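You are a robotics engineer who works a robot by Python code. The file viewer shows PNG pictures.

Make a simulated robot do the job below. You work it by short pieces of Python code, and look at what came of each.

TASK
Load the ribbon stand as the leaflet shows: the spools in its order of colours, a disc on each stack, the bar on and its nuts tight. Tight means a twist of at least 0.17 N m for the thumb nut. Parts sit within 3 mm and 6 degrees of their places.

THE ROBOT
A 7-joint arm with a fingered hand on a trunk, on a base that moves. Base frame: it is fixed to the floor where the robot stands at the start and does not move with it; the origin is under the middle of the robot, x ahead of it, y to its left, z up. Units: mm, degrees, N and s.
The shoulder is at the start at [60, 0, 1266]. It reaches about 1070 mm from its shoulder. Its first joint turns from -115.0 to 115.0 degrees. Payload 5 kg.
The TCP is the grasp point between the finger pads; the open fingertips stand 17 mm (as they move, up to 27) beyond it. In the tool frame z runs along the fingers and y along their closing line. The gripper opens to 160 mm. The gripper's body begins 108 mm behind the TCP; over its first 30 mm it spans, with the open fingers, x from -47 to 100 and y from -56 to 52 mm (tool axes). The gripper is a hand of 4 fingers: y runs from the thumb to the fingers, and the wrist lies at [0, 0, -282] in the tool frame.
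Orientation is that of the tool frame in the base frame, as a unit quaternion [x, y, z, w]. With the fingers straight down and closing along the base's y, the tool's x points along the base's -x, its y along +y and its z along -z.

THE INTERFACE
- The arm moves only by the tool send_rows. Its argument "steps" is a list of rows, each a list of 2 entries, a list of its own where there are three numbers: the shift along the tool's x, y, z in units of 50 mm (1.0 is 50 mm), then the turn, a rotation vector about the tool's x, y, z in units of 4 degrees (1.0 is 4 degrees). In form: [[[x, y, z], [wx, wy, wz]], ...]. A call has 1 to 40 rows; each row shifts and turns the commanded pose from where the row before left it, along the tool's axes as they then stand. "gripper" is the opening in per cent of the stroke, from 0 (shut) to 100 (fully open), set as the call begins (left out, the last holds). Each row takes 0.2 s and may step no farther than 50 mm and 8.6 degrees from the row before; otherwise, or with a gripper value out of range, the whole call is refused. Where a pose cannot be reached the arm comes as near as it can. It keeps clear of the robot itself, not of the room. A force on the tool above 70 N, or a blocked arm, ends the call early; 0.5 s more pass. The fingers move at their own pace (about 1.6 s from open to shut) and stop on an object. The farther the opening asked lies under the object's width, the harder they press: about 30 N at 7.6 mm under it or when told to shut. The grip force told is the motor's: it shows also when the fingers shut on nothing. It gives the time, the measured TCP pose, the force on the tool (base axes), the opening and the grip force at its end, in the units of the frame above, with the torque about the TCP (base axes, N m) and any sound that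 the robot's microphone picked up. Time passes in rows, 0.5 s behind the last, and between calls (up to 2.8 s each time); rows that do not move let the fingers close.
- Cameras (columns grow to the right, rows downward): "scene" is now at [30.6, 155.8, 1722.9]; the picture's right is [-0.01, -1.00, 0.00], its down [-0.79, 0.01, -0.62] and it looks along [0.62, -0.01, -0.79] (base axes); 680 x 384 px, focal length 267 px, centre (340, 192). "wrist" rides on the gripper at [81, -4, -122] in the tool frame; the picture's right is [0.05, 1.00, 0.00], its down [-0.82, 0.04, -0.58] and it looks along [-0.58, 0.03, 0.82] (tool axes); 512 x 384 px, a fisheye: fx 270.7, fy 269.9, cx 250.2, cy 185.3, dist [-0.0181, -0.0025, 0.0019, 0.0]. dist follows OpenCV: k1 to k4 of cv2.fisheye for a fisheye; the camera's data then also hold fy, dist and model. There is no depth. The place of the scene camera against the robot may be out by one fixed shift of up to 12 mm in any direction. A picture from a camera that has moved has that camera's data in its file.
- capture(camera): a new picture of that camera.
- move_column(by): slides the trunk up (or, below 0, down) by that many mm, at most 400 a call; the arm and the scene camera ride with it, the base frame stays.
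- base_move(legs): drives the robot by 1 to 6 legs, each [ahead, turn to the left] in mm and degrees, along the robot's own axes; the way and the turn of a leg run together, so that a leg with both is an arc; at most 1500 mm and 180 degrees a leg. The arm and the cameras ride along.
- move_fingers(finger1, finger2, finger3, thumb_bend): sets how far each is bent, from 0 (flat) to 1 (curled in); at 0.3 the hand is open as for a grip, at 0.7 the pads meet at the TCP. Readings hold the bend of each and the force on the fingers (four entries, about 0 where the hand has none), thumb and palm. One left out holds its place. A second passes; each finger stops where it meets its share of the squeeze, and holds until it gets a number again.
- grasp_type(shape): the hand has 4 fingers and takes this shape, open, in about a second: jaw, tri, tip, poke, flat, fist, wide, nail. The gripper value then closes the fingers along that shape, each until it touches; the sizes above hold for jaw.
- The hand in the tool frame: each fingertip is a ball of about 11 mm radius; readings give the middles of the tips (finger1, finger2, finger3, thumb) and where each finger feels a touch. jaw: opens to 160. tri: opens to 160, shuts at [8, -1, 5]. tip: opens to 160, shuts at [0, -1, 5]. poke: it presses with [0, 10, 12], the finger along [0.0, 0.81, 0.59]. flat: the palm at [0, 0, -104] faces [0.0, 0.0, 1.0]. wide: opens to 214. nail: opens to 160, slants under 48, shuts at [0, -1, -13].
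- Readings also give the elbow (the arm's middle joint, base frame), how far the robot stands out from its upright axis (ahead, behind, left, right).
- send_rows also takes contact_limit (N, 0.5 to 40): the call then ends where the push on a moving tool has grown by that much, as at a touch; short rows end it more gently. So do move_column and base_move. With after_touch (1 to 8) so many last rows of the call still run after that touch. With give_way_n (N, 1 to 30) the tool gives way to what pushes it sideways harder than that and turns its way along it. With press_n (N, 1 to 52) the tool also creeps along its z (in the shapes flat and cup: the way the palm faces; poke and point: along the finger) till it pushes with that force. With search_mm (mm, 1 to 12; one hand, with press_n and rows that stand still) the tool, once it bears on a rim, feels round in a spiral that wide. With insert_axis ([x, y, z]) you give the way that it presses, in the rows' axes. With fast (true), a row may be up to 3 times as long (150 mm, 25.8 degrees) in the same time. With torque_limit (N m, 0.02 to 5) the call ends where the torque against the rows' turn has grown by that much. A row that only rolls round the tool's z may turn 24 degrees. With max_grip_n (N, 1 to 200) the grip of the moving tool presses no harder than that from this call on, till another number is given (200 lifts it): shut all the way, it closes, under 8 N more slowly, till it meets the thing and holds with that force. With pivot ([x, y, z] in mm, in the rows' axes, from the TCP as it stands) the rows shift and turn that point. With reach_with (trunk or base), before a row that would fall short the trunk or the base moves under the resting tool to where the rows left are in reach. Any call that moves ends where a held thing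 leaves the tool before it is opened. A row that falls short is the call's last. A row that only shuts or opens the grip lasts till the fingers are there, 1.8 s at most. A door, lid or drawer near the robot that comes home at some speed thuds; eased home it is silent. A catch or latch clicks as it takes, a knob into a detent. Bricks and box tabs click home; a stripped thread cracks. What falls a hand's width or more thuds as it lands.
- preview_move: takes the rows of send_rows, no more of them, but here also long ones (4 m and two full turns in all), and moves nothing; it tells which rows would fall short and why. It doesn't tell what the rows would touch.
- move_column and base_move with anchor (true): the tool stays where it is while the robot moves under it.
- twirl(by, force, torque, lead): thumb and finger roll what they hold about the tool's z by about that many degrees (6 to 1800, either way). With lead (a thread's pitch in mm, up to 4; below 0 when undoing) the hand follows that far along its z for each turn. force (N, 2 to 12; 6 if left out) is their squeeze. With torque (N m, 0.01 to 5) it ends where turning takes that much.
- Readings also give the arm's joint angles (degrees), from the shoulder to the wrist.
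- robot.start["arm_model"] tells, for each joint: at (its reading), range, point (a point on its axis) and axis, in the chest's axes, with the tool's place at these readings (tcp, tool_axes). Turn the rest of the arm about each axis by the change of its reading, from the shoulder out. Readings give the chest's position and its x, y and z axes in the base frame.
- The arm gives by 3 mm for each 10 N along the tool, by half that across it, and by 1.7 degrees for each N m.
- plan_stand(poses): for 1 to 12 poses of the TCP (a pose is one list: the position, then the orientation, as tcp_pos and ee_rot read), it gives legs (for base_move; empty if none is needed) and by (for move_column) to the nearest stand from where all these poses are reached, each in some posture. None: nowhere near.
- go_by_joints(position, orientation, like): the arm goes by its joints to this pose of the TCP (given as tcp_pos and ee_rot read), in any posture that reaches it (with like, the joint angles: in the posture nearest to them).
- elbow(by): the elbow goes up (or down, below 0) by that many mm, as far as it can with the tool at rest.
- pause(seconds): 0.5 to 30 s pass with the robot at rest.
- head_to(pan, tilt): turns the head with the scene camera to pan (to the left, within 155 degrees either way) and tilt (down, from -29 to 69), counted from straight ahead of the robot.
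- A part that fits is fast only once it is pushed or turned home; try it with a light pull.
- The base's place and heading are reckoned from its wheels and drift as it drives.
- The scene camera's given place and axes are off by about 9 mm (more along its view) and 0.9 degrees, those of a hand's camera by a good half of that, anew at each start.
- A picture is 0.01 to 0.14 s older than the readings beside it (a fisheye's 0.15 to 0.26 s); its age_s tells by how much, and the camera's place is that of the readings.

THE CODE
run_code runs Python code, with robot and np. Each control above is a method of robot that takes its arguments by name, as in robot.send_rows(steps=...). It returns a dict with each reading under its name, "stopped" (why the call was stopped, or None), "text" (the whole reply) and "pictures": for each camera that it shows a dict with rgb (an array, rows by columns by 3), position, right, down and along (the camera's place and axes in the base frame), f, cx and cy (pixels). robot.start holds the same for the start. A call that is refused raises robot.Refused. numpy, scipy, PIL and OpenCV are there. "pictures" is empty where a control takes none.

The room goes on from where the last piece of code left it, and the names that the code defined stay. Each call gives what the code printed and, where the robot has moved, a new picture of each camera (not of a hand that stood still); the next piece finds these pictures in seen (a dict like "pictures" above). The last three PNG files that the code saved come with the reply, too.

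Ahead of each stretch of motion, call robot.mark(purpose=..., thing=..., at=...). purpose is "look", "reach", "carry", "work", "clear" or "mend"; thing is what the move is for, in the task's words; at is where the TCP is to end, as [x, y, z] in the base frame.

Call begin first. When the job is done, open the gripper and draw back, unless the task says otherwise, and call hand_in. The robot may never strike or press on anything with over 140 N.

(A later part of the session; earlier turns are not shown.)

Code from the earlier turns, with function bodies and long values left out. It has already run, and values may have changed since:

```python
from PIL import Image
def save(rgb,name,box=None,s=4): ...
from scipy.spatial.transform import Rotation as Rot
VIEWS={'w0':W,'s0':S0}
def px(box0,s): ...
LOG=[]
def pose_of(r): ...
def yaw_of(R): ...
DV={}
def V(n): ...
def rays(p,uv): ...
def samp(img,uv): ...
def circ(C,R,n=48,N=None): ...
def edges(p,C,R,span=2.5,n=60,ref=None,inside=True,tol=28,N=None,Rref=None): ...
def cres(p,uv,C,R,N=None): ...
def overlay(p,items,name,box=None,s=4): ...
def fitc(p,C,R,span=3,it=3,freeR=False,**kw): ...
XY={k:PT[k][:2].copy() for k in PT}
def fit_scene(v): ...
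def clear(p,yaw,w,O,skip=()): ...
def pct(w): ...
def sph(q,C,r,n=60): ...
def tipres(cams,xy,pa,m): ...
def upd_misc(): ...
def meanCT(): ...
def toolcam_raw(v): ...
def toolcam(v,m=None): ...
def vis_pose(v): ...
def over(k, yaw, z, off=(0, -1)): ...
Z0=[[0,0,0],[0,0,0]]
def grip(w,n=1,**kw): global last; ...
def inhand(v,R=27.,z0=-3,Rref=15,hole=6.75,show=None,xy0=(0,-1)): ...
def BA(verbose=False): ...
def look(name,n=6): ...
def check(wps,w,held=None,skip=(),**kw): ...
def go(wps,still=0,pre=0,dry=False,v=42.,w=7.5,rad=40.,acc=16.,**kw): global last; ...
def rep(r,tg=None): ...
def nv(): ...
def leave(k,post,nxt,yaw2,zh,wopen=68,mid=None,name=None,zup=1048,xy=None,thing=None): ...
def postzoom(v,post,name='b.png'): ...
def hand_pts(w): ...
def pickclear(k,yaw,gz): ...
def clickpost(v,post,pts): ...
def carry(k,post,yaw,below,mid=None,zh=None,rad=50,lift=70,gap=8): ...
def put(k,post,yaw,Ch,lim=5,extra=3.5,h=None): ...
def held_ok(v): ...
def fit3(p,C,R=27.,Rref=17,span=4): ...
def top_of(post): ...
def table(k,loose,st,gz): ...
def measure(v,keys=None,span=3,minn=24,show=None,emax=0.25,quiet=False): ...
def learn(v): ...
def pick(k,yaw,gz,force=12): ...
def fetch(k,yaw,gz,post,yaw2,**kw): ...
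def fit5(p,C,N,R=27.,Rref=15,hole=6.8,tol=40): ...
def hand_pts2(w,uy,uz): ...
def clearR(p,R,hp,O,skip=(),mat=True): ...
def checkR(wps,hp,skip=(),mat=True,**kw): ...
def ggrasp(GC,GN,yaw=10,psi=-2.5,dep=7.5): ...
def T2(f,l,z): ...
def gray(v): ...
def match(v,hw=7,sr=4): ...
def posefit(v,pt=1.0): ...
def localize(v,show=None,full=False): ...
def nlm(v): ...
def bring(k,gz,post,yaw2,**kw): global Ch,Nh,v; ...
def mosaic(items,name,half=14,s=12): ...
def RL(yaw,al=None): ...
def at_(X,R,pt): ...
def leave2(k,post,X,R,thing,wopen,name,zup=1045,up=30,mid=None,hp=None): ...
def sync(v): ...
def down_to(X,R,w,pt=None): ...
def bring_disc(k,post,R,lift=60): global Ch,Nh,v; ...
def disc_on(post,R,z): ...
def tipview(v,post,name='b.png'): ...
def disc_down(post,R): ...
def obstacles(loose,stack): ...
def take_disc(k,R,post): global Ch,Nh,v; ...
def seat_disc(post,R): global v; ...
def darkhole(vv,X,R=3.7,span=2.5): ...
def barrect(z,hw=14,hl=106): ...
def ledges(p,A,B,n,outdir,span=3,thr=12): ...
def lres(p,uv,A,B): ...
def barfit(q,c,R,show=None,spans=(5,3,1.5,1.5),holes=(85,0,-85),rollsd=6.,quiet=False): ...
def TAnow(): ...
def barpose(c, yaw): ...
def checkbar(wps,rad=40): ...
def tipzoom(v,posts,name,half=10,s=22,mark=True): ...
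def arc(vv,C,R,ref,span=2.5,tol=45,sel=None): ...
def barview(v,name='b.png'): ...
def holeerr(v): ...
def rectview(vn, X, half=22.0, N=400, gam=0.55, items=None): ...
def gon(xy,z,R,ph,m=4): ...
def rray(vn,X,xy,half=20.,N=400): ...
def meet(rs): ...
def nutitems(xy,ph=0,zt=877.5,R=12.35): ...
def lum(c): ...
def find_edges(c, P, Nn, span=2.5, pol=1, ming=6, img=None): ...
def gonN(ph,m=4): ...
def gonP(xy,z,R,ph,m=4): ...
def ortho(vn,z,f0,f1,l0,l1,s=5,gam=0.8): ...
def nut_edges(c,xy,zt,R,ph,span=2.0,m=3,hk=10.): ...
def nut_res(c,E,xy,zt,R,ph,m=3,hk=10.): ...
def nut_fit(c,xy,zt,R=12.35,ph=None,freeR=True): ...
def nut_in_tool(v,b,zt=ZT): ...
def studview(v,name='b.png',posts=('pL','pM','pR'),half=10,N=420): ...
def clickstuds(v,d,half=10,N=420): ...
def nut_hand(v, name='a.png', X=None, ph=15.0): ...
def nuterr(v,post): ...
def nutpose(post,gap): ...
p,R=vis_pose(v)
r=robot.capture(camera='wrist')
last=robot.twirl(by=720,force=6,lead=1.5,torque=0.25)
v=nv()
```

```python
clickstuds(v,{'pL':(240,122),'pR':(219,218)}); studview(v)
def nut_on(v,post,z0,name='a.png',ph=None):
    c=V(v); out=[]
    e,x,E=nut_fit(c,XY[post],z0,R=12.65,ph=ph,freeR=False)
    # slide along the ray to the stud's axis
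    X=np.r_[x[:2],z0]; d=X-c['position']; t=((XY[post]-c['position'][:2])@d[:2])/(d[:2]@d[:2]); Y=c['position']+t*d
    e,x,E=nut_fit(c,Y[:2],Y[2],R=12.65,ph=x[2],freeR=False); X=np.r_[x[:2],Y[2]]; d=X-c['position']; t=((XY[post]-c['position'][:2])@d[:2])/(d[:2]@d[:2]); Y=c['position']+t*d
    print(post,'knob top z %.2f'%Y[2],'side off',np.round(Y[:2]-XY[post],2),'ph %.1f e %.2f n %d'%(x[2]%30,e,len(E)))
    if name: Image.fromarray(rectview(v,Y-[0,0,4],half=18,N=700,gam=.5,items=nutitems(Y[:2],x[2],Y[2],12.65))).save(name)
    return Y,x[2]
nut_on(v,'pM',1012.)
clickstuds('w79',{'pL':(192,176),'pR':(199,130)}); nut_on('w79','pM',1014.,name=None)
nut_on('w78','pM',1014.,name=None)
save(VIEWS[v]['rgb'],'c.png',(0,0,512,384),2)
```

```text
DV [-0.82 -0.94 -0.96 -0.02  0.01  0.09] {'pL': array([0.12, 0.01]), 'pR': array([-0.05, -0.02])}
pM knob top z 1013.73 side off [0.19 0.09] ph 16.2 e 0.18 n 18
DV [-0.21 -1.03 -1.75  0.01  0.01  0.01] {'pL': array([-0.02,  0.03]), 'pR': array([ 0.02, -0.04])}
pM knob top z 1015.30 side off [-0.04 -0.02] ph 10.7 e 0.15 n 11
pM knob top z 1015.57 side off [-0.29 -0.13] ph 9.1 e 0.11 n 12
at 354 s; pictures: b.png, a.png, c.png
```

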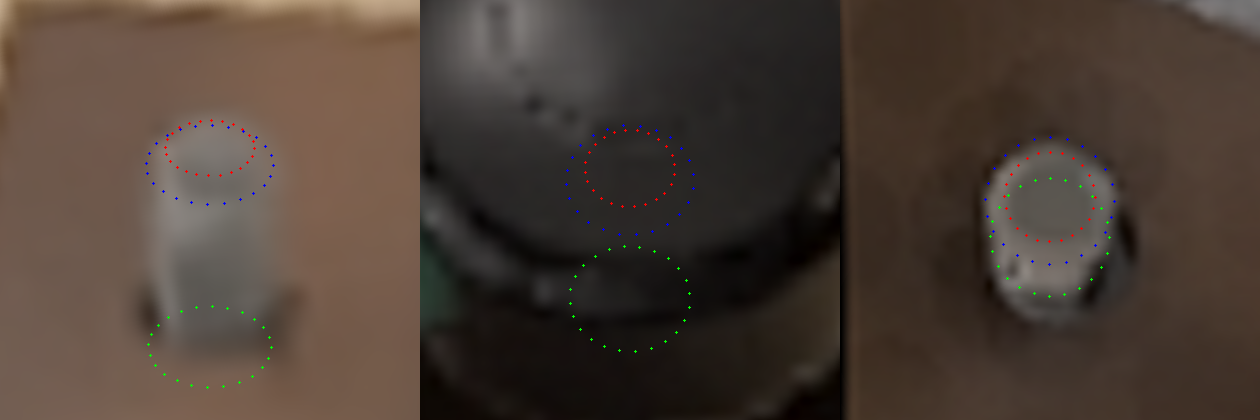

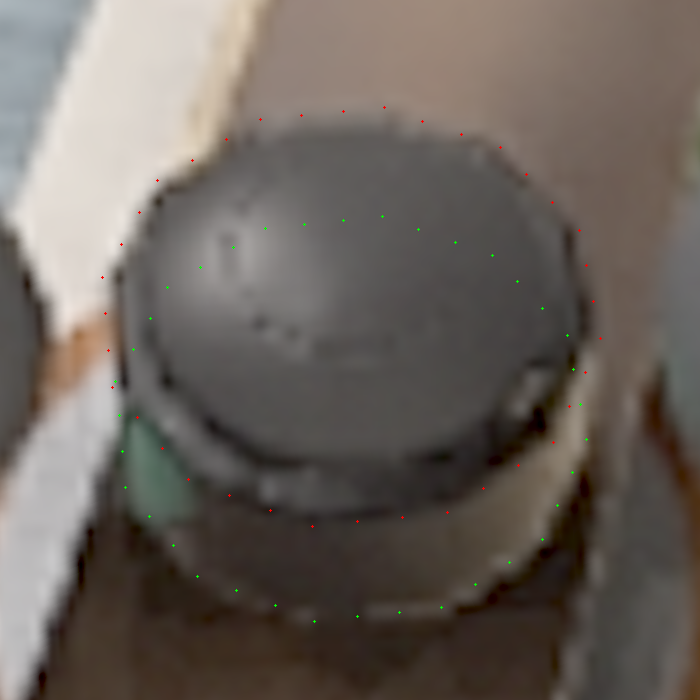

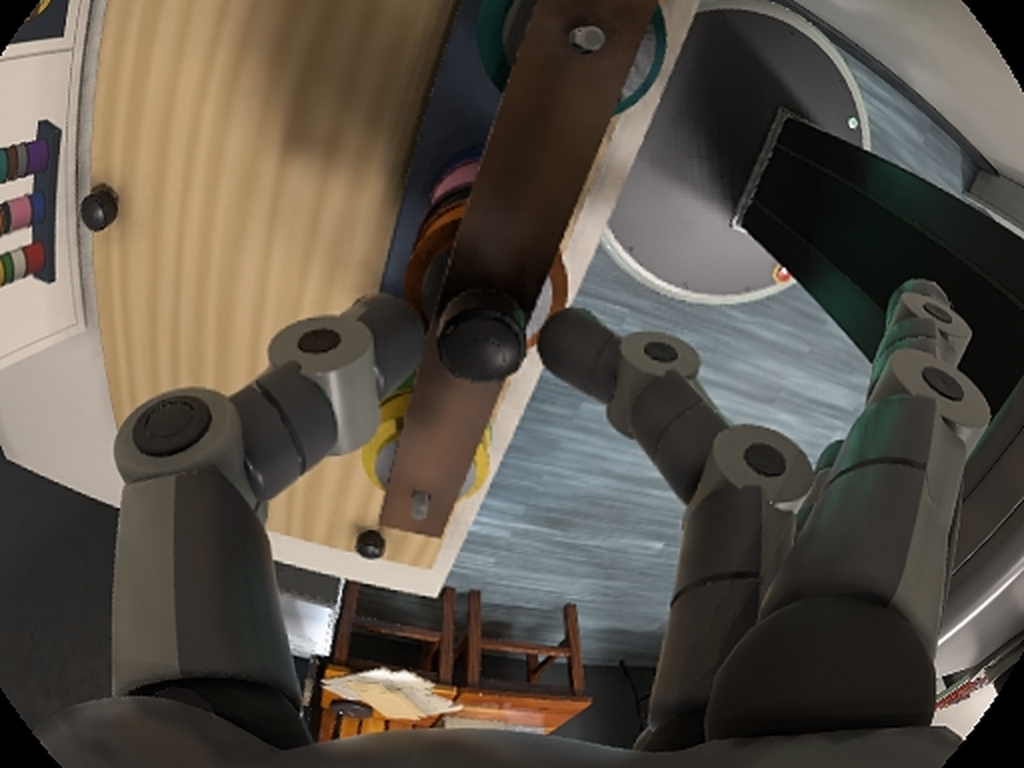

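```python
p,R=vis_pose(v); print(p,yaw_of(R),'stud axis in tool',R.inv().apply(np.r_[XY['pM'],1009.]-p))
def roll_rows(total,R0,shift0=None,shift1=None,vmax=24.):
    sg=np.sign(total); T=abs(total)
    if T<=48: a=[T/np.ceil(T/8)]*int(np.ceil(T/8))
    else:
        n=int(np.ceil((T-48)/vmax)); a=np.array([8,16]+[vmax]*n+[16,8.]); a=list(a*T/a.sum())
    rows=[[[0,0,0],[0,0,float(sg*x/4)]] for x in a]
    if shift0 is not None: rows[0][0]=[float(x) for x in R0.inv().apply(shift0)/50]
    if shift1 is not None:
        R1=R0*Rot.from_euler('z',sg*sum(a[:-1]),degrees=True); rows[-1][0]=[float(x) for x in R1.inv().apply(shift1)/50]
    return rows
rows=roll_rows(-320,R); print(len(rows)); print(robot.preview_move(steps=rows)['text'])
print(robot.start['arm_model'])
for r in LOG[-60:]:
    print(r['clock'],r['shape'],r['gripper_width'],r['gripper_force'],r['bend'])
```

```text
[ 620.33  133.83 1014.29] 114.63539651378017 stud axis in tool [ 0.76 -0.64  5.29]
16
every row is in reach
fingertips at the last pose, as now bent (base frame): [[493.0, 139.0, 1031.0], [596.0, 141.0, 1009.0], [509.0, 197.0, 1030.0], [648.0, 127.0, 1011.0]]
{'at': [-11.35, -10.3, -46.73, 134.45, -26.13, 62.07, -135.99], 'range': [[-112.0, 112.0], [-18.0, 155.0], [-147.0, 147.0], [2.0, 147.0], [-164.0, 164.0], [-164.0, 164.0], [-172.0, 172.0]], 'point': [[60.0, 0.0, -99.9], [60.0, 0.0, 0.1], [39.6, -4.1, 114.3], [23.9, -36.6, 385.6], [129.0, -102.8, 341.1], [315.3, -207.1, 180.3], [315.3, -207.1, 110.3]], 'axis': [[0.0, 0.0, -1.0], [-0.1968, 0.9804, 0.0], [-0.1754, -0.0352, 0.9839], [0.5676, 0.813, 0.1303], [0.6971, -0.3903, -0.6014], [0.6229, 0.6016, -0.5001], [0.0, 0.0001, -1.0]], 'slides': [False, False, False, False, False, False, False], 'tcp': [315.3, -207.1, -101.4], 'tool_axes': [[-1.0, 0.0001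, 0.0], [0.0001, 1.0, 0.0001], [0.0, 0.0001, -1.0]]}
187.7 tip 49.8 11.9 [0.27, 0.58, 0.19, 0.57]
189.2 tip 67.2 0.0 [0.06, 0.53, 0.02, 0.53]
192.6 tip 67.2 0.1 [0.01, 0.53, 0.01, 0.53]
193.9 tip 67.3 0.0 [0.01, 0.53, 0.01, 0.53]
195.4 tip 51.1 11.6 [0.05, 0.6, 0.04, 0.55]
199.1 tip 49.0 12.1 [0.24, 0.6, 0.19, 0.56]
202.7 tip 49.0 11.3 [0.24, 0.6, 0.19, 0.56]
204.2 tip 68.6 0.0 [0.08, 0.53, 0.04, 0.53]
206.9 tip 68.5 0.1 [0.01, 0.53, 0.01, 0.53]
209.0 tip 53.6 0.1 [0.02, 0.57, 0.01, 0.56]
210.7 tip 36.8 7.4 [0.17, 0.61, 0.15, 0.6]
212.1 tip 36.8 8.5 [0.27, 0.61, 0.27, 0.6]
215.2 tip 36.7 8.3 [0.27, 0.61, 0.27, 0.6]
216.8 tip 36.7 7.8 [0.27, 0.61, 0.27, 0.6]
218.8 tip 36.2 8.7 [0.27, 0.61, 0.27, 0.6]
220.3 tip 55.9 0.1 [0.03, 0.56, 0.03, 0.56]
223.0 tip 56.0 0.1 [0.02, 0.56, 0.02, 0.56]
225.0 tip 55.7 0.0 [0.02, 0.56, 0.02, 0.56]
226.5 tip 37.5 7.7 [0.09, 0.62, 0.09, 0.6]
230.8 tip 36.7 8.3 [0.23, 0.61, 0.26, 0.6]
232.3 tip 36.7 7.9 [0.23, 0.61, 0.26, 0.6]
234.2 tip 36.7 7.9 [0.23, 0.62, 0.26, 0.6]
235.7 tip 55.6 0.1 [0.04, 0.56, 0.01, 0.56]
239.6 tip 55.5 0.0 [0.02, 0.56, 0.01, 0.56]
241.8 tip 55.5 0.1 [0.02, 0.56, 0.01, 0.56]
243.5 tip 36.4 7.9 [0.15, 0.62, 0.14, 0.6]
248.4 tip 35.9 8.1 [0.28, 0.61, 0.26, 0.6]
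250.0 tip 35.9 7.9 [0.28, 0.62, 0.26, 0.6]
251.7 tip 36.0 8.3 [0.28, 0.62, 0.26, 0.6]
253.2 tip 36.0 8.4 [0.28, 0.62, 0.26, 0.6]
254.7 tip 49.4 0.1 [0.02, 0.58, 0.03, 0.58]
257.3 tip 49.5 0.0 [0.01, 0.58, 0.01, 0.58]
259.3 tip 38.5 0.0 [0.02, 0.6, 0.01, 0.6]
260.3 tip 38.4 0.0 [0.02, 0.6, 0.01, 0.6]
262.0 tip 20.7 5.0 [0.15, 0.67, 0.17, 0.64]
263.2 tip 4.3 0.1 [0.01, 0.69, 0.03, 0.68]
264.5 tip 37.8 0.0 [0.01, 0.6, 0.02, 0.6]
269.1 nail 39.0 0.0 [0.03, 0.64, 0.01, 0.5]
271.4 nail 39.0 0.1 [0.03, 0.64, 0.02, 0.5]
273.0 nail 39.3 0.2 [0.02, 0.64, 0.02, 0.5]
274.1 nail 24.7 5.1 [0.02, 0.7, 0.02, 0.53]
275.7 nail 22.6 5.9 [0.16, 0.71, 0.15, 0.53]
277.4 nail 22.1 5.1 [0.22, 0.71, 0.2, 0.54]
279.1 nail 19.0 8.5 [0.27, 0.71, 0.27, 0.54]
285.4 nail 18.6 9.4 [0.27, 0.71, 0.27, 0.54]
287.6 nail 18.6 9.3 [0.27, 0.71, 0.27, 0.54]
288.5 nail 18.6 9.1 [0.27, 0.71, 0.27, 0.54]
291.8 nail 18.6 9.0 [0.27, 0.71, 0.27, 0.54]
294.1 nail 34.5 0.0 [0.03, 0.66, 0.02, 0.51]
296.6 nail 34.5 0.0 [0.03, 0.66, 0.03, 0.51]
300.2 tip 41.7 0.1 [0.02, 0.62, 0.03, 0.58]
301.3 tip 40.8 0.1 [0.01, 0.6, 0.02, 0.6]
302.0 tip 40.8 0.1 [0.01, 0.6, 0.02, 0.6]
304.1 tip 21.9 8.8 [0.19, 0.65, 0.18, 0.65]
307.2 tip 21.8 9.0 [0.27, 0.65, 0.18, 0.65]
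308.6 tip 21.8 9.2 [0.27, 0.65, 0.18, 0.65]
309.8 tip 21.8 8.4 [0.27, 0.65, 0.18, 0.65]
312.7 tip 21.8 8.5 [0.27, 0.65, 0.18, 0.65]
313.6 tip 21.9 8.9 [0.27, 0.65, 0.18, 0.65]
353.5 tip 30.4 0.0 [0.01, 0.62, 0.01, 0.62]
at 354 s; pictures: scene, wrist
```

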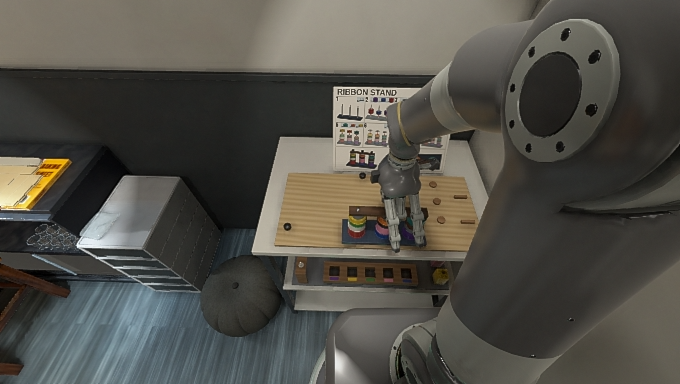

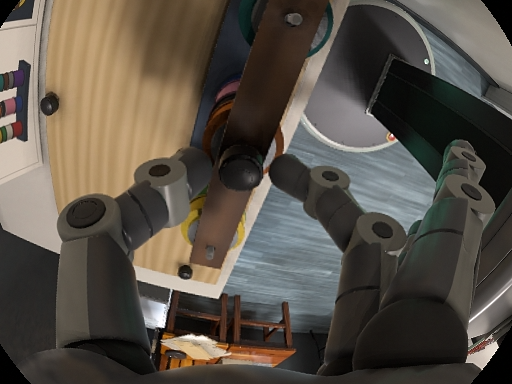

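```python
robot.mark(purpose='work',thing='thumb nut',at=[621.2,133.4,1014.3])
sh=np.r_[XY['pM']-p[:2],0.]
last=robot.send_rows(steps=roll_rows(-318,R,shift0=sh)); LOG.append(last); rep(last)
vo=v; v=nv(); look(v,6); print(v); DV[v]=np.zeros(6); studview(v); nut_hand(v)
```

```text
t357.3 stop=None tcp=[ 622.6  134.5 1015. ] yaw=72.6 tilt=[-0.12 -0.23] F=[0.7, 0.0, 0.2] T=[0.0, 0.01, 0.01] w=30.4 ff=[0.0, 0.0, 0.1, 0.2, 0.0, 0.1] q=[1.1, 5.4, 4.9, 130.6, -14.4, 51.6, -159.9] elb=[334.0, 52.6, 1551.0]
w81
at 357 s; pictures: scene, wrist, b.png, a.png
```

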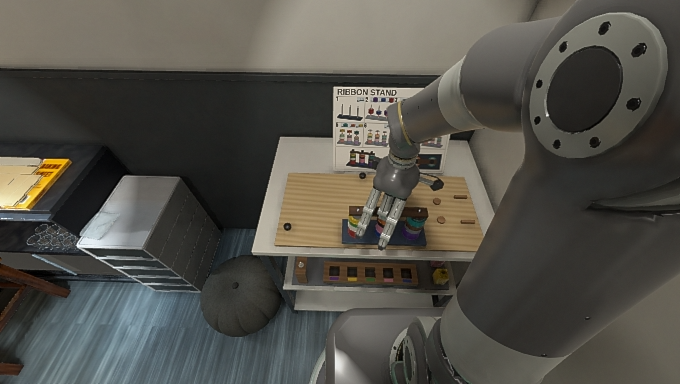

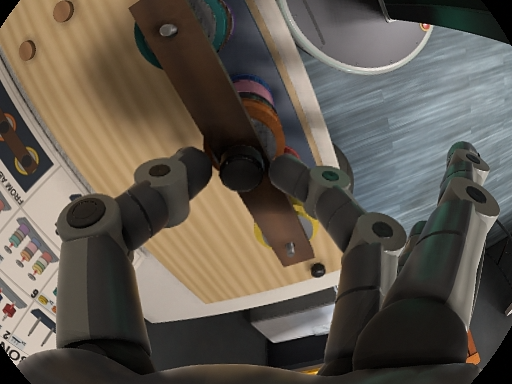

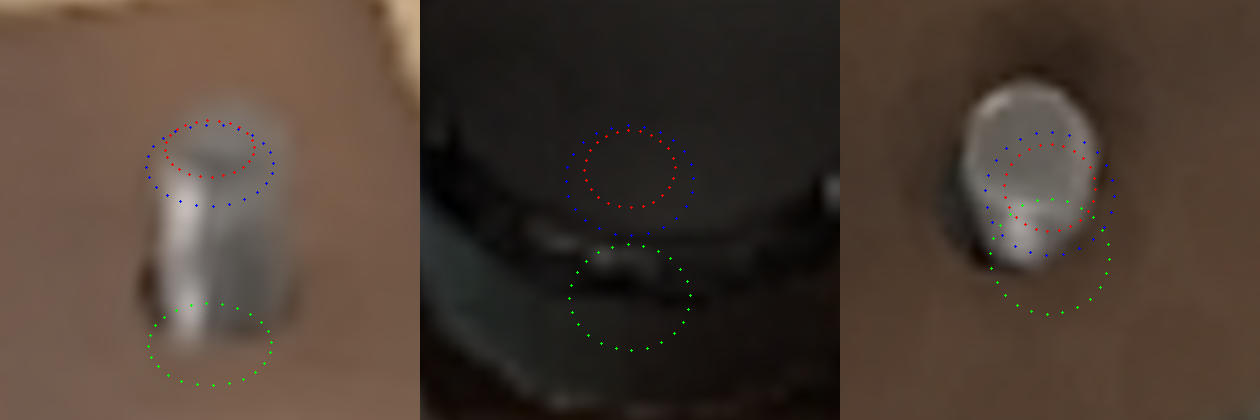

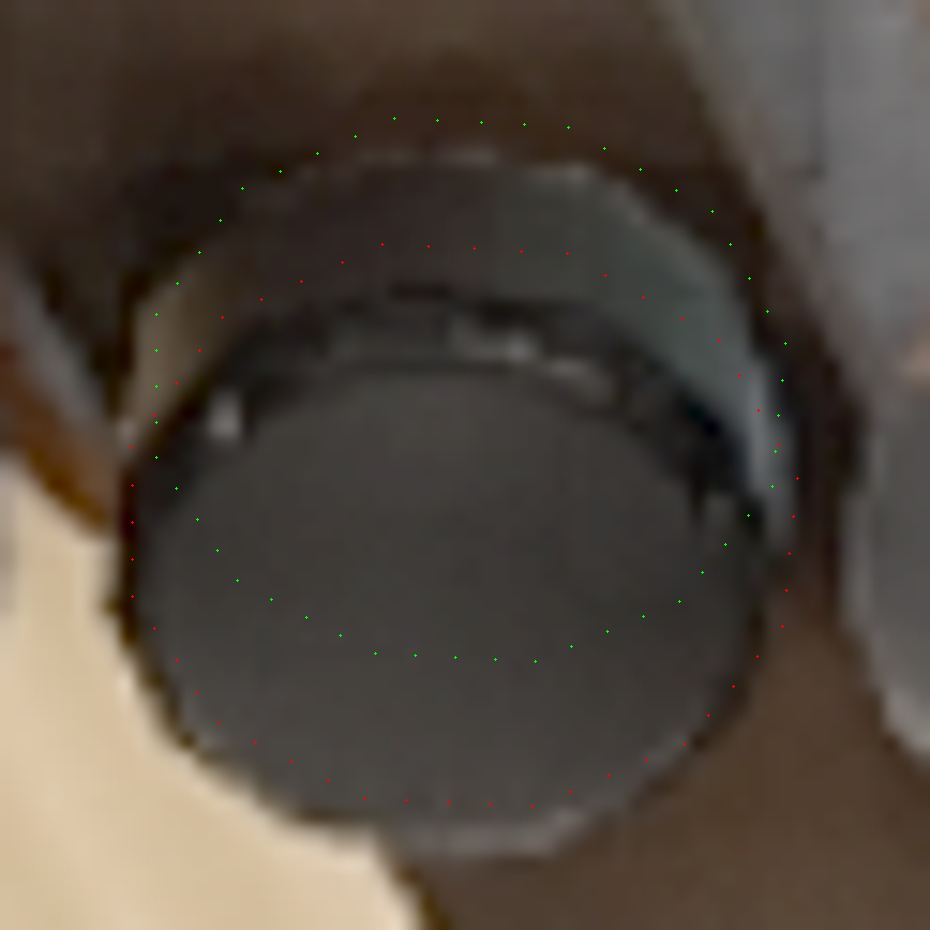

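```python
clickstuds(v,{'pL':(228,128),'pR':(188,135)}); p,R=vis_pose(v); print(p,'stud axis in tool',R.inv().apply(np.r_[XY['pM'],1009.]-p)); nut_on(v,'pM',1013.,name=None)
last=robot.move_fingers(finger1=0,finger2=0.72,finger3=0,thumb_bend=0.72); LOG.append(last); rep(last); print(last['text'])
```

```text
DV [-2.08 -0.36 -1.17  0.05  0.04 -0.37] {'pL': array([-0.32,  0.15]), 'pR': array([ 0.22, -0.11])}
[ 620.53  134.04 1014.06] stud axis in tool [ 0.4  -0.86  5.06]
pM knob top z 1013.86 side off [-0.38  0.12] ph 22.4 e 0.21 n 18
t358.4 stop=None tcp=[ 623.6  133.3 1016.1] yaw=72.3 tilt=[-0.19 -0.14] F=[0.73, -0.15, 0.32] T=[-0.03, -0.05, -0.02] w=137.3 ff=[0.0, 3.1, 0.0, 0.0, 5.8, 0.0] q=[1.1, 5.3, 4.9, 130.6, -14.4, 51.6, -159.8] elb=[334.0, 52.6, 1551.0]
clock: 358.4
tcp_pos: [623.6, 133.3, 1016.1]
ee_rot: [-0.59, 0.807, 0.0, -0.002]
wrist_force: [3.1, -1.4, 2.3]
mean force: [0.73, -0.15, 0.32]
wrist_torque: [-0.03, -0.05, -0.02]
gripper_width: 137.3
gripper_force: 4.3
shape: fingers
bend: [0.0, 0.64, 0.0, 0.67]
finger forces: [0.0, 3.1, 0.0, 0.0, 5.8, 0.0]
fingertips: [[30.4, 125.4, -16.4], [0.3, 22.4, 6.4], [-29.6, 126.5, -16.0], [0.4, -21.8, 6.5]]
touch: [-, [-0.1, 14.1, 6.1], -, [0.1, -10.2, 6.4]]
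joint angles: [1.1, 5.3, 4.9, 130.6, -14.4, 51.6, -159.8]
elbow: [334.0, 52.6, 1551.0]
trunk travel left (down, up): [-780.0, 210.0]
robot x, y, heading: [197.0, 20.2, 11.9]
stands out: [508.0, 302.0, 345.0, 345.0]
chest position: [200.8, 21.5, 1170.6]
chest axes: [[0.9784, 0.2065, -0.0002], [-0.2065, 0.9784, 0.0001], [0.0002, 0.0, 1.0]]
head pan, tilt: [-0.5, 51.9]
at 358 s; pictures: scene, wrist
```

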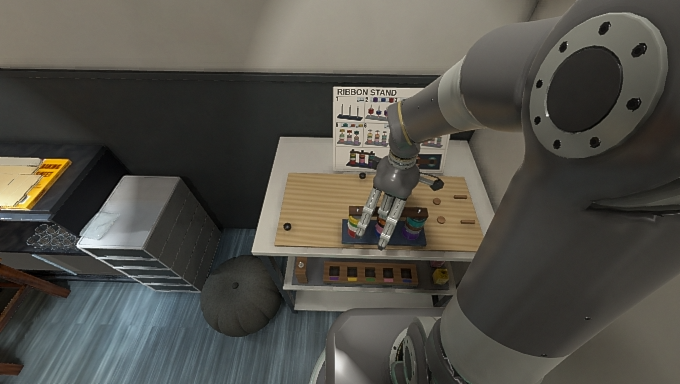

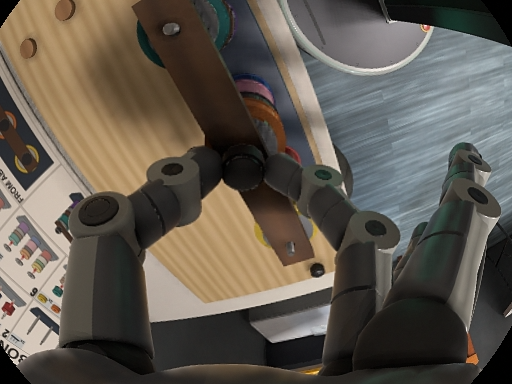

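```python
grip(30,1)
if last['shape']=='tip':
    grip(0,1,max_grip_n=7)
    last=robot.move_fingers(finger1=0,finger3=0); LOG.append(last); rep(last); print(last['text'])
```

```text
t359.6 stop=None tcp=[ 622.4  134.6 1015.4] yaw=72.4 tilt=[-0.28 -0.2 ] F=[1.15, -0.63, 0.86] T=[-0.01, 0.04, 0.01] w=31.2 ff=[0.1, 0.0, 0.0, 0.1, 0.1, 0.0] q=[1.1, 5.4, 4.9, 130.7, -14.4, 51.6, -159.8] elb=[334.3, 51.6, 1553.0]
[[29.8, 124.4, -15.3], [0.0, 27.8, 6.5], [-30.8, 124.6, -15.1], [0.1, -28.9, 3.7]] ['chest axes: [[0.9784, 0.2067, 0.0], [-0.2067, 0.9784, -0.0001], [0.0, 0.0001, 1.0]]', 'head pan, tilt: [-0.5, 51.9]']
t360.9 stop=None tcp=[ 622.4  134.6 1015. ] yaw=72.3 tilt=[-0.28 -0.2 ] F=[0.12, -0.18, -0.01] T=[-0.01, -0.01, -0.03] w=21.3 ff=[0.0, 6.0, 0.0, 0.0, 5.8, 0.0] q=[1.1, 5.4, 4.9, 130.7, -14.4, 51.6, -159.8] elb=[334.3, 51.6, 1553.0]
[[30.4, 113.0, -6.2], [-0.2, 21.4, 5.5], [-29.6, 113.0, -5.9], [0.0, -23.2, 4.5]] ['chest axes: [[0.9784, 0.2066, -0.0001], [-0.2066, 0.9784, -0.0001], [0.0, 0.0001, 1.0]]', 'head pan, tilt: [-0.5, 51.9]']
t361.9 stop=None tcp=[ 622.5  134.5 1015. ] yaw=72.3 tilt=[-0.28 -0.2 ] F=[-0.52, -0.14, 0.05] T=[-0.01, 0.01, -0.03] w=125.8 ff=[0.0, 6.3, 0.0, 0.0, 5.5, 0.0] q=[1.1, 5.4, 4.9, 130.7, -14.3, 51.6, -159.8] elb=[334.3, 51.6, 1553.0]
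clock: 361.9
tcp_pos: [622.5, 134.5, 1015.0]
ee_rot: [-0.59, 0.807, 0.0, -0.003]
wrist_force: [0.1, -0.3, 0.2]
mean force: [-0.52, -0.14, 0.05]
wrist_torque: [-0.01, 0.01, -0.03]
gripper_width: 125.8
gripper_force: 6.4
shape: fingers
bend: [0.09, 0.65, 0.09, 0.65]
finger forces: [0.0, 6.3, 0.0, 0.0, 5.5, 0.0]
fingertips: [[29.6, 114.7, -6.5], [-0.2, 21.4, 5.5], [-30.4, 115.5, -7.4], [0.0, -23.2, 4.5]]
touch: [-, [0.3, 12.5, 6.7], -, [-0.3, -12.2, 3.3]]
joint angles: [1.1, 5.4, 4.9, 130.7, -14.3, 51.6, -159.8]
elbow: [334.3, 51.6, 1553.0]
trunk travel left (down, up): [-780.0, 210.0]
robot x, y, heading: [197.0, 20.2, 11.9]
stands out: [511.0, 302.0, 345.0, 345.0]
chest position: [200.6, 21.6, 1170.6]
chest axes: [[0.9784, 0.2066, -0.0001], [-0.2066, 0.9784, -0.0001], [0.0, 0.0001, 1.0]]
head pan, tilt: [-0.5, 51.9]
at 362 s; pictures: scene, wrist
```

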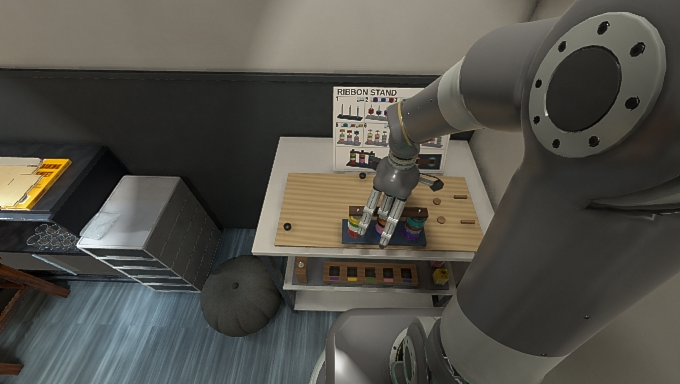

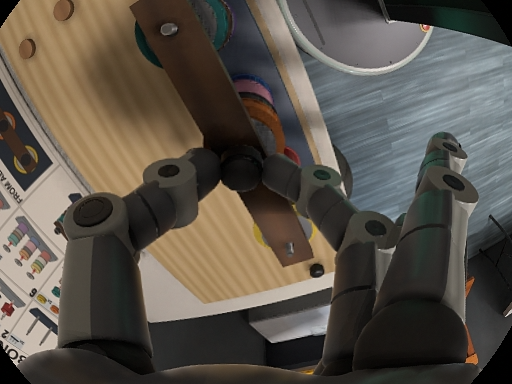

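```python
R=pose_of(last)[1]
last=robot.send_rows(steps=roll_rows(320,R),give_way_n=2,torque_limit=0.1); LOG.append(last); rep(last); print(last['text'].split('\n')[-2:],last.get('touch'),last['bend'])
vo=v; v=nv(); look(v,6); print(v); DV[v]=DV['w80'].copy(); studview(v); nut_hand(v)
```

```text
t367.1 stop=None tcp=[ 622.1  134.4 1014.9] yaw=112.2 tilt=[-0.16 -0.03] F=[-1.8, -0.2, -0.2] T=[-0.01, 0.03, 0.02] w=126.5 ff=[0.0, 6.5, 0.0, 0.1, 4.7, 0.0] q=[-17.7, 5.4, -14.7, 130.9, -11.5, 51.3, 158.0] elb=[326.2, 62.6, 1556.2]
['chest axes: [[0.9784, 0.2066, 0.0001], [-0.2066, 0.9784, -0.0001], [-0.0001, 0.0001, 1.0]]', 'head pan, tilt: [-0.5, 51.9]'] [None, [0.0, 12.8, 5.9], None, [0.8, -11.4, 4.6]] [0.09, 0.65, 0.08, 0.64]
w82
at 367 s; pictures: scene, wrist, b.png, a.png
```

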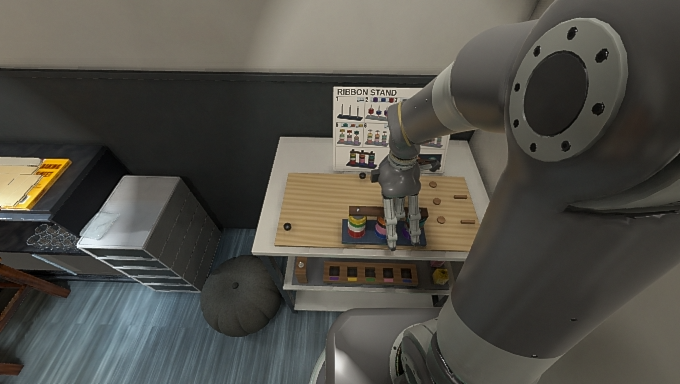

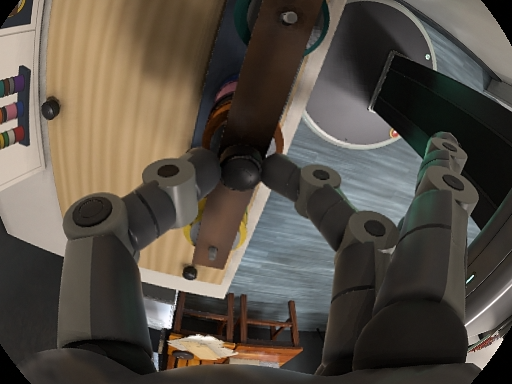

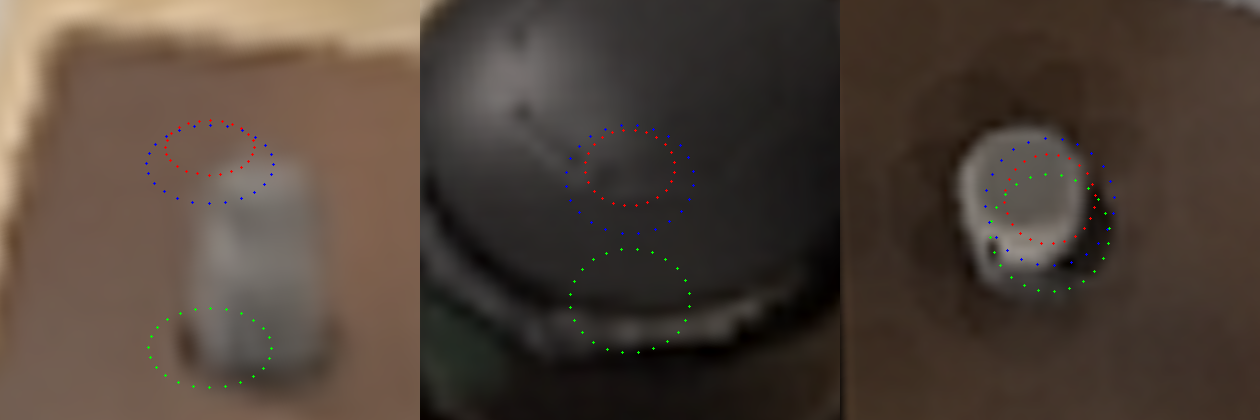

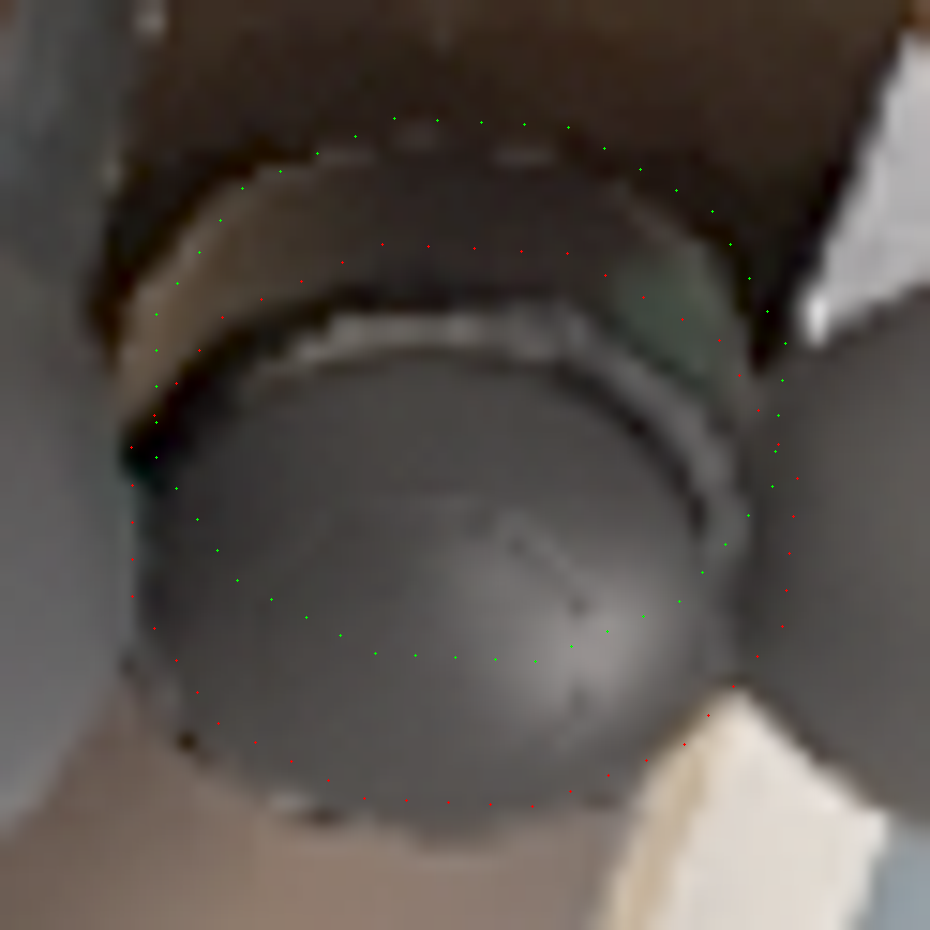

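```python
clickstuds(v,{'pL':(262,180),'pR':(183,183)}); studview(v); p,R=vis_pose(v); print(p,'stud axis in tool',R.inv().apply(np.r_[XY['pM'],1009.]-p)); nut_on(v,'pM',1013.)
ims=[rectview(a,np.r_[XY['pM'],1008.],half=20,N=560,gam=.45,items=nutitems(XY['pM'],10,1013.4,12.6)) for a in('w80',v)]
Image.fromarray(np.hstack(ims)).save('c.png')
```

```text
DV [-0.87  0.61 -0.48  0.04  0.02  0.96] {'pL': array([0.47, 0.11]), 'pR': array([-0.24, -0.06])}
[ 620.02  133.43 1013.93] stud axis in tool [ 0.51 -1.09  4.93]
pM knob top z 1012.83 side off [0.08 0.03] ph 27.7 e 0.14 n 16
at 367 s; pictures: b.png, a.png, c.png
```

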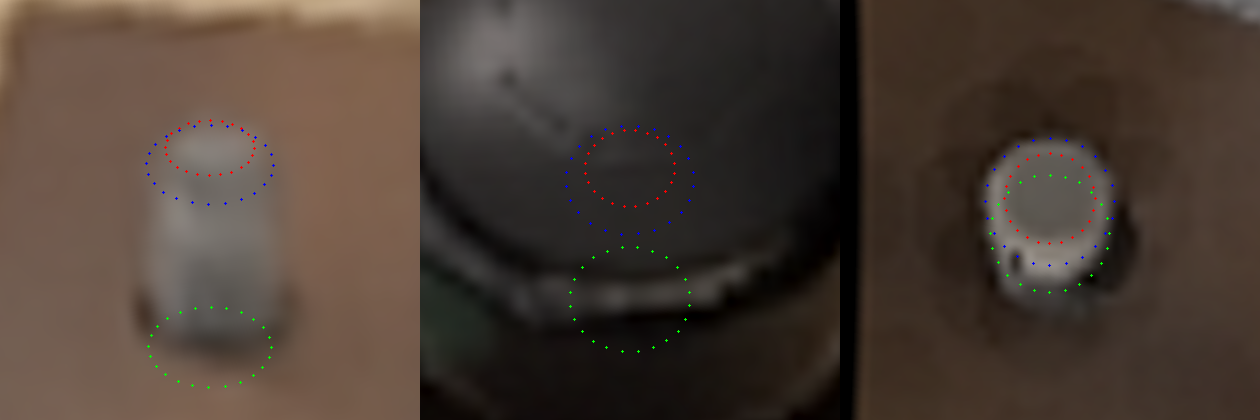

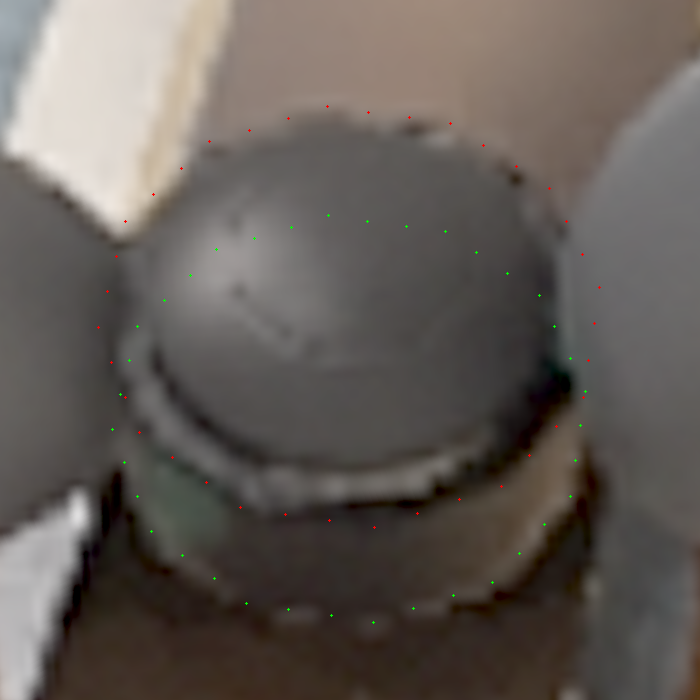

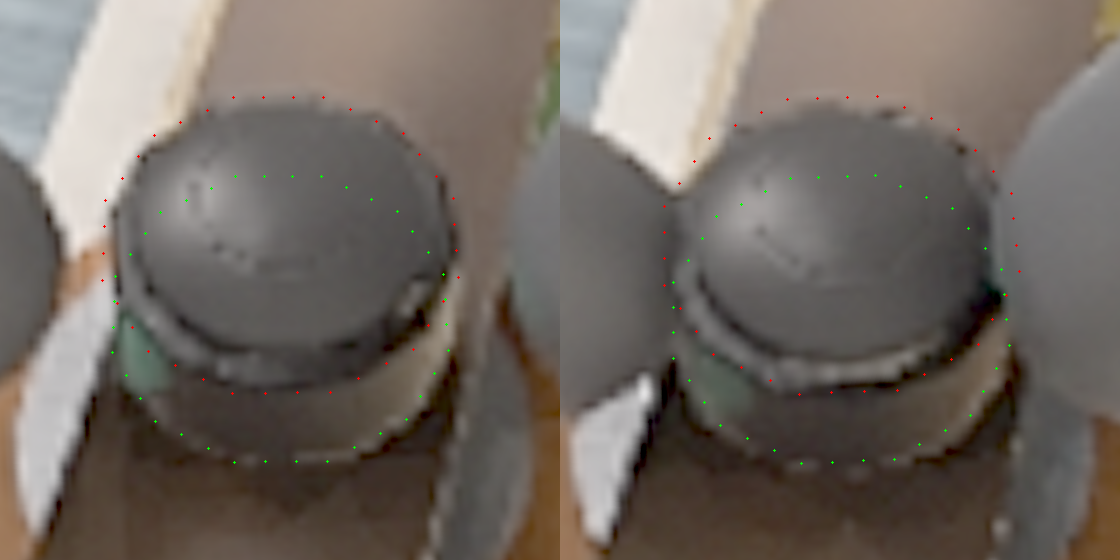

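```python
def wind_back(zread,q_to=-160.,shift=None):
    global last
    p,R=pose_of(last); sh=np.array([0,0,zread-p[2]]) if shift is None else np.r_[shift[:2],zread-p[2]]
    if abs(sh[2])<0.5: sh[2]=0
    tot=q_to-last['joint angles'][6]
    last=robot.send_rows(steps=[Z0]+roll_rows(tot,R,shift0=sh),gripper=pct(30)); LOG.append(last); rep(last)
def pinch(F=7):
    global last
    last=robot.send_rows(steps=[Z0],gripper=0,max_grip_n=F); LOG.append(last)
    last=robot.move_fingers(finger1=0,finger3=0); LOG.append(last)
    print('pinch',last['finger forces'],last.get('touch'),last['bend'],last['mean force'])
    ff=last['finger forces']; return ff[1]>3 and ff[4]>3 and max(last['bend'][0],last['bend'][2])<0.16
def stroke(tl=0.1,q_to=158.):
    global last
    R=pose_of(last)[1]
    last=robot.send_rows(steps=roll_rows(q_to-last['joint angles'][6]+2,R),give_way_n=2,torque_limit=tl); LOG.append(last); rep(last); print(last.get('touch'),last['stopped'])
    return last['stopped']
for i in range(2):
    wind_back(1015.)
    if not pinch(): print('bad pinch'); break
    if stroke(): break
vo=v; v=nv(); look(v,6); print(v); DV[v]=DV['w82'].copy(); studview(v); nut_hand(v)
```

```text
t371.6 stop=None tcp=[ 622.   134.7 1015.3] yaw=70.4 tilt=[-0.19 -0.13] F=[-0.2, 1.0, 0.1] T=[-0.03, -0.02, 0.02] w=29.3 ff=[0.0, 0.1, 0.1, 0.0, 0.1, 0.1] q=[3.0, 5.3, 6.9, 130.8, -14.6, 51.4, -157.4] elb=[335.4, 51.3, 1556.0]
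pinch [0.0, 5.8, 0.1, 0.0, 5.6, 0.1] [None, [0.1, 12.1, 6.3], None, [0.4, -12.6, 3.4]] [0.14, 0.65, 0.05, 0.64] [-0.26, 0.18, 0.42]
t378.6 stop=None tcp=[ 621.2  134.  1013.9] yaw=113.0 tilt=[-0.06 -0.1 ] F=[-1.6, -0.6, -0.9] T=[-0.02, 0.03, 0.05] w=122.7 ff=[0.0, 6.3, 0.0, 0.0, 4.6, 0.0] q=[-16.0, 5.4, -12.9, 130.9, -11.9, 51.3, 157.6] elb=[327.2, 63.7, 1551.0]
[None, [-0.1, 12.2, 7.2], None, [0.1, -12.0, 3.8]] None
t383.4 stop=None tcp=[ 621.   134.4 1015.9] yaw=70.8 tilt=[-0.09 -0.07] F=[0.3, -1.1, -0.7] T=[-0.01, 0.01, 0.0] w=30.7 ff=[0.0, 0.0, 0.1, 0.0, 0.0, 0.1] q=[4.0, 5.1, 7.8, 130.8, -14.7, 51.7, -157.9] elb=[331.9, 50.0, 1553.2]
pinch [0.0, 5.6, 0.0, 0.1, 5.9, 0.1] [None, [-0.4, 11.9, 6.7], None, [-1.4, -12.5, 6.0]] [0.09, 0.65, 0.06, 0.65] [-0.01, -0.84, -0.06]
t390.7 stop=None tcp=[ 621.7  134.3 1017.7] yaw=112.8 tilt=[-0.25 -0.38] F=[0.7, -1.3, 0.8] T=[0.0, -0.03, 0.1] w=128.3 ff=[0.0, 6.0, 0.0, 0.0, 6.2, 0.1] q=[-14.8, 5.2, -11.5, 130.6, -12.7, 51.9, 158.0] elb=[330.0, 59.5, 1551.6]
[None, [-0.3, 11.7, 5.7], None, [0.3, -13.5, 5.9]] None
w83
at 391 s; pictures: scene, wrist, b.png, a.png
```

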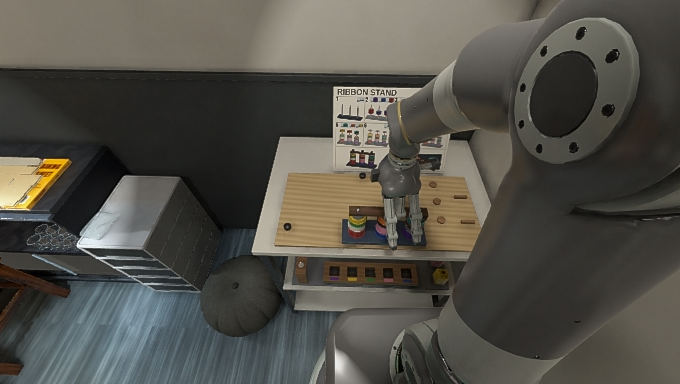

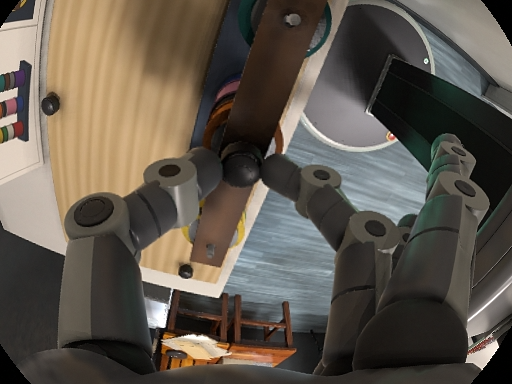

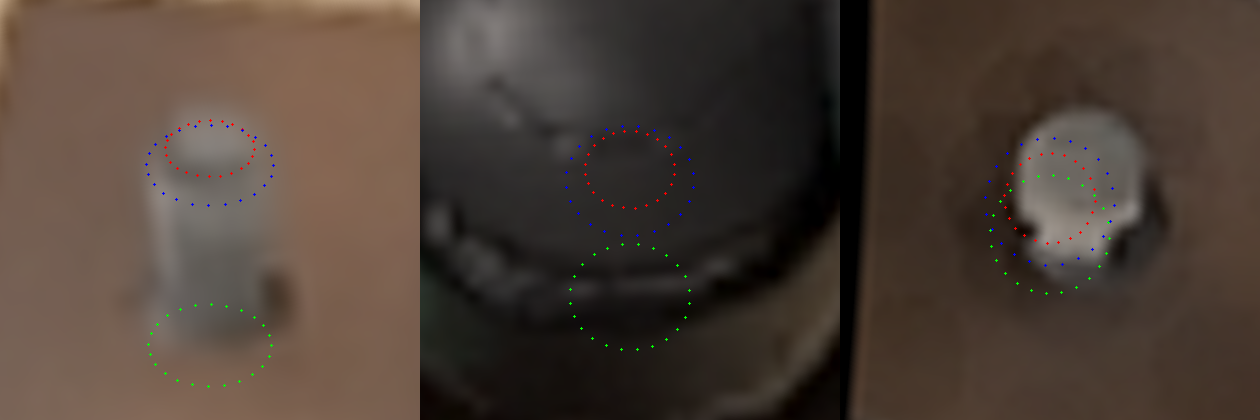

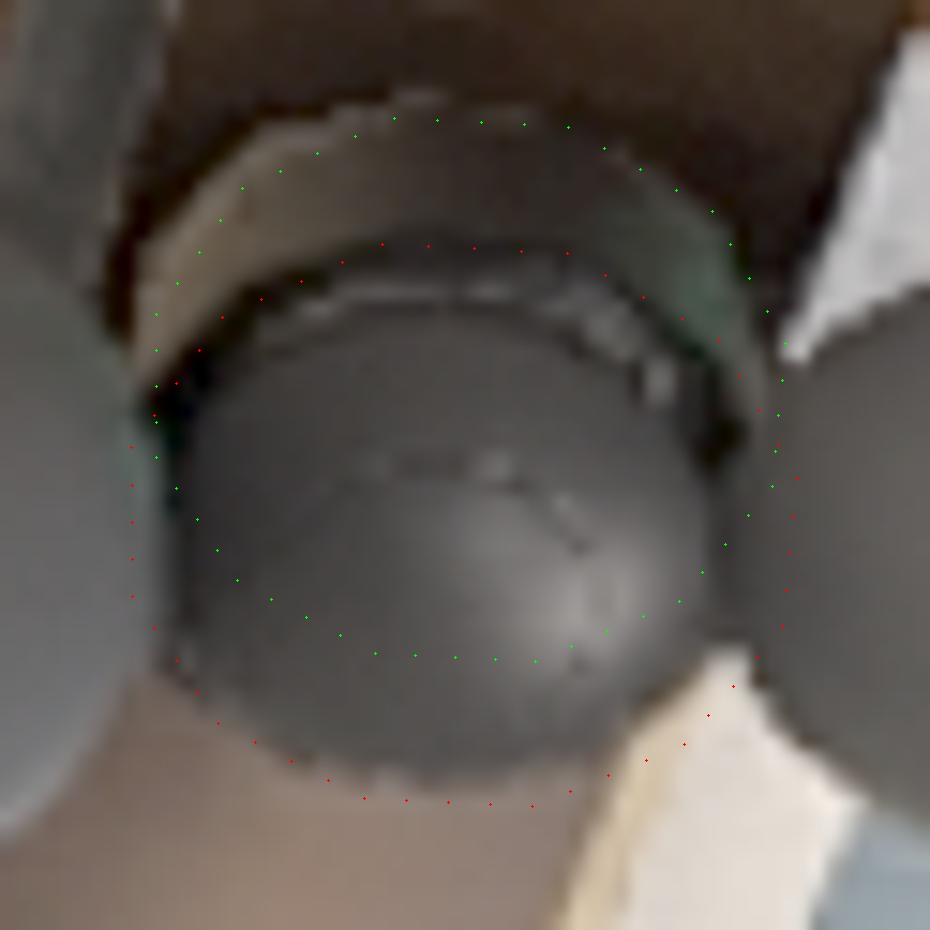

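```python
clickstuds(v,{'pL':(212,140),'pR':(243,163)}); studview(v); p,R=vis_pose(v); print(p,'stud axis in tool',R.inv().apply(np.r_[XY['pM'],1009.]-p)); nut_on(v,'pM',1011.)
ims=[rectview(a,np.r_[XY['pM'],1008.],half=20,N=560,gam=.45,items=nutitems(XY['pM'],10,1013.4,12.6)) for a in('w82',v)]
Image.fromarray(np.hstack(ims)).save('c.png'); print(last['text'])
```

```text
DV [ 1.07  0.36 -0.39  0.05 -0.01  1.51] {'pL': array([0.48, 0.13]), 'pR': array([-0.27, -0.09])}
[ 620.44  133.36 1016.7 ] stud axis in tool [ 0.27 -0.74  7.69]
pM knob top z 1011.79 side off [0.19 0.08] ph 6.7 e 0.13 n 17
clock: 390.7
tcp_pos: [621.7, 134.3, 1017.7]
ee_rot: [0.833, -0.553, 0.0, 0.004]
wrist_force: [0.7, -1.3, 0.8]
wrist_torque: [0.0, -0.03, 0.1]
gripper_width: 128.3
gripper_force: 6.0
shape: fingers
bend: [0.08, 0.65, 0.07, 0.65]
finger forces: [0.0, 6.0, 0.0, 0.0, 6.2, 0.1]
fingertips: [[29.9, 117.2, -7.5], [-0.4, 20.5, 6.0], [-29.8, 116.8, -7.7], [0.0, -22.2, 4.2]]
touch: [-, [-0.3, 11.7, 5.7], -, [0.3, -13.5, 5.9]]
joint angles: [-14.8, 5.2, -11.5, 130.6, -12.7, 51.9, 158.0]
elbow: [330.0, 59.5, 1551.6]
joints allow a turn about the tool's z of: [10.0, -330.0]
trunk travel left (down, up): [-780.0, 210.0]
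robot x, y, heading: [197.0, 20.2, 11.9]
stands out: [514.0, 302.0, 345.0, 345.0]
chest position: [200.6, 21.7, 1170.6]
chest axes: [[0.9784, 0.2066, 0.0], [-0.2066, 0.9784, -0.0002], [0.0, 0.0002, 1.0]]
head pan, tilt: [-0.5, 51.9]
at 391 s; pictures: b.png, a.png, c.png
```

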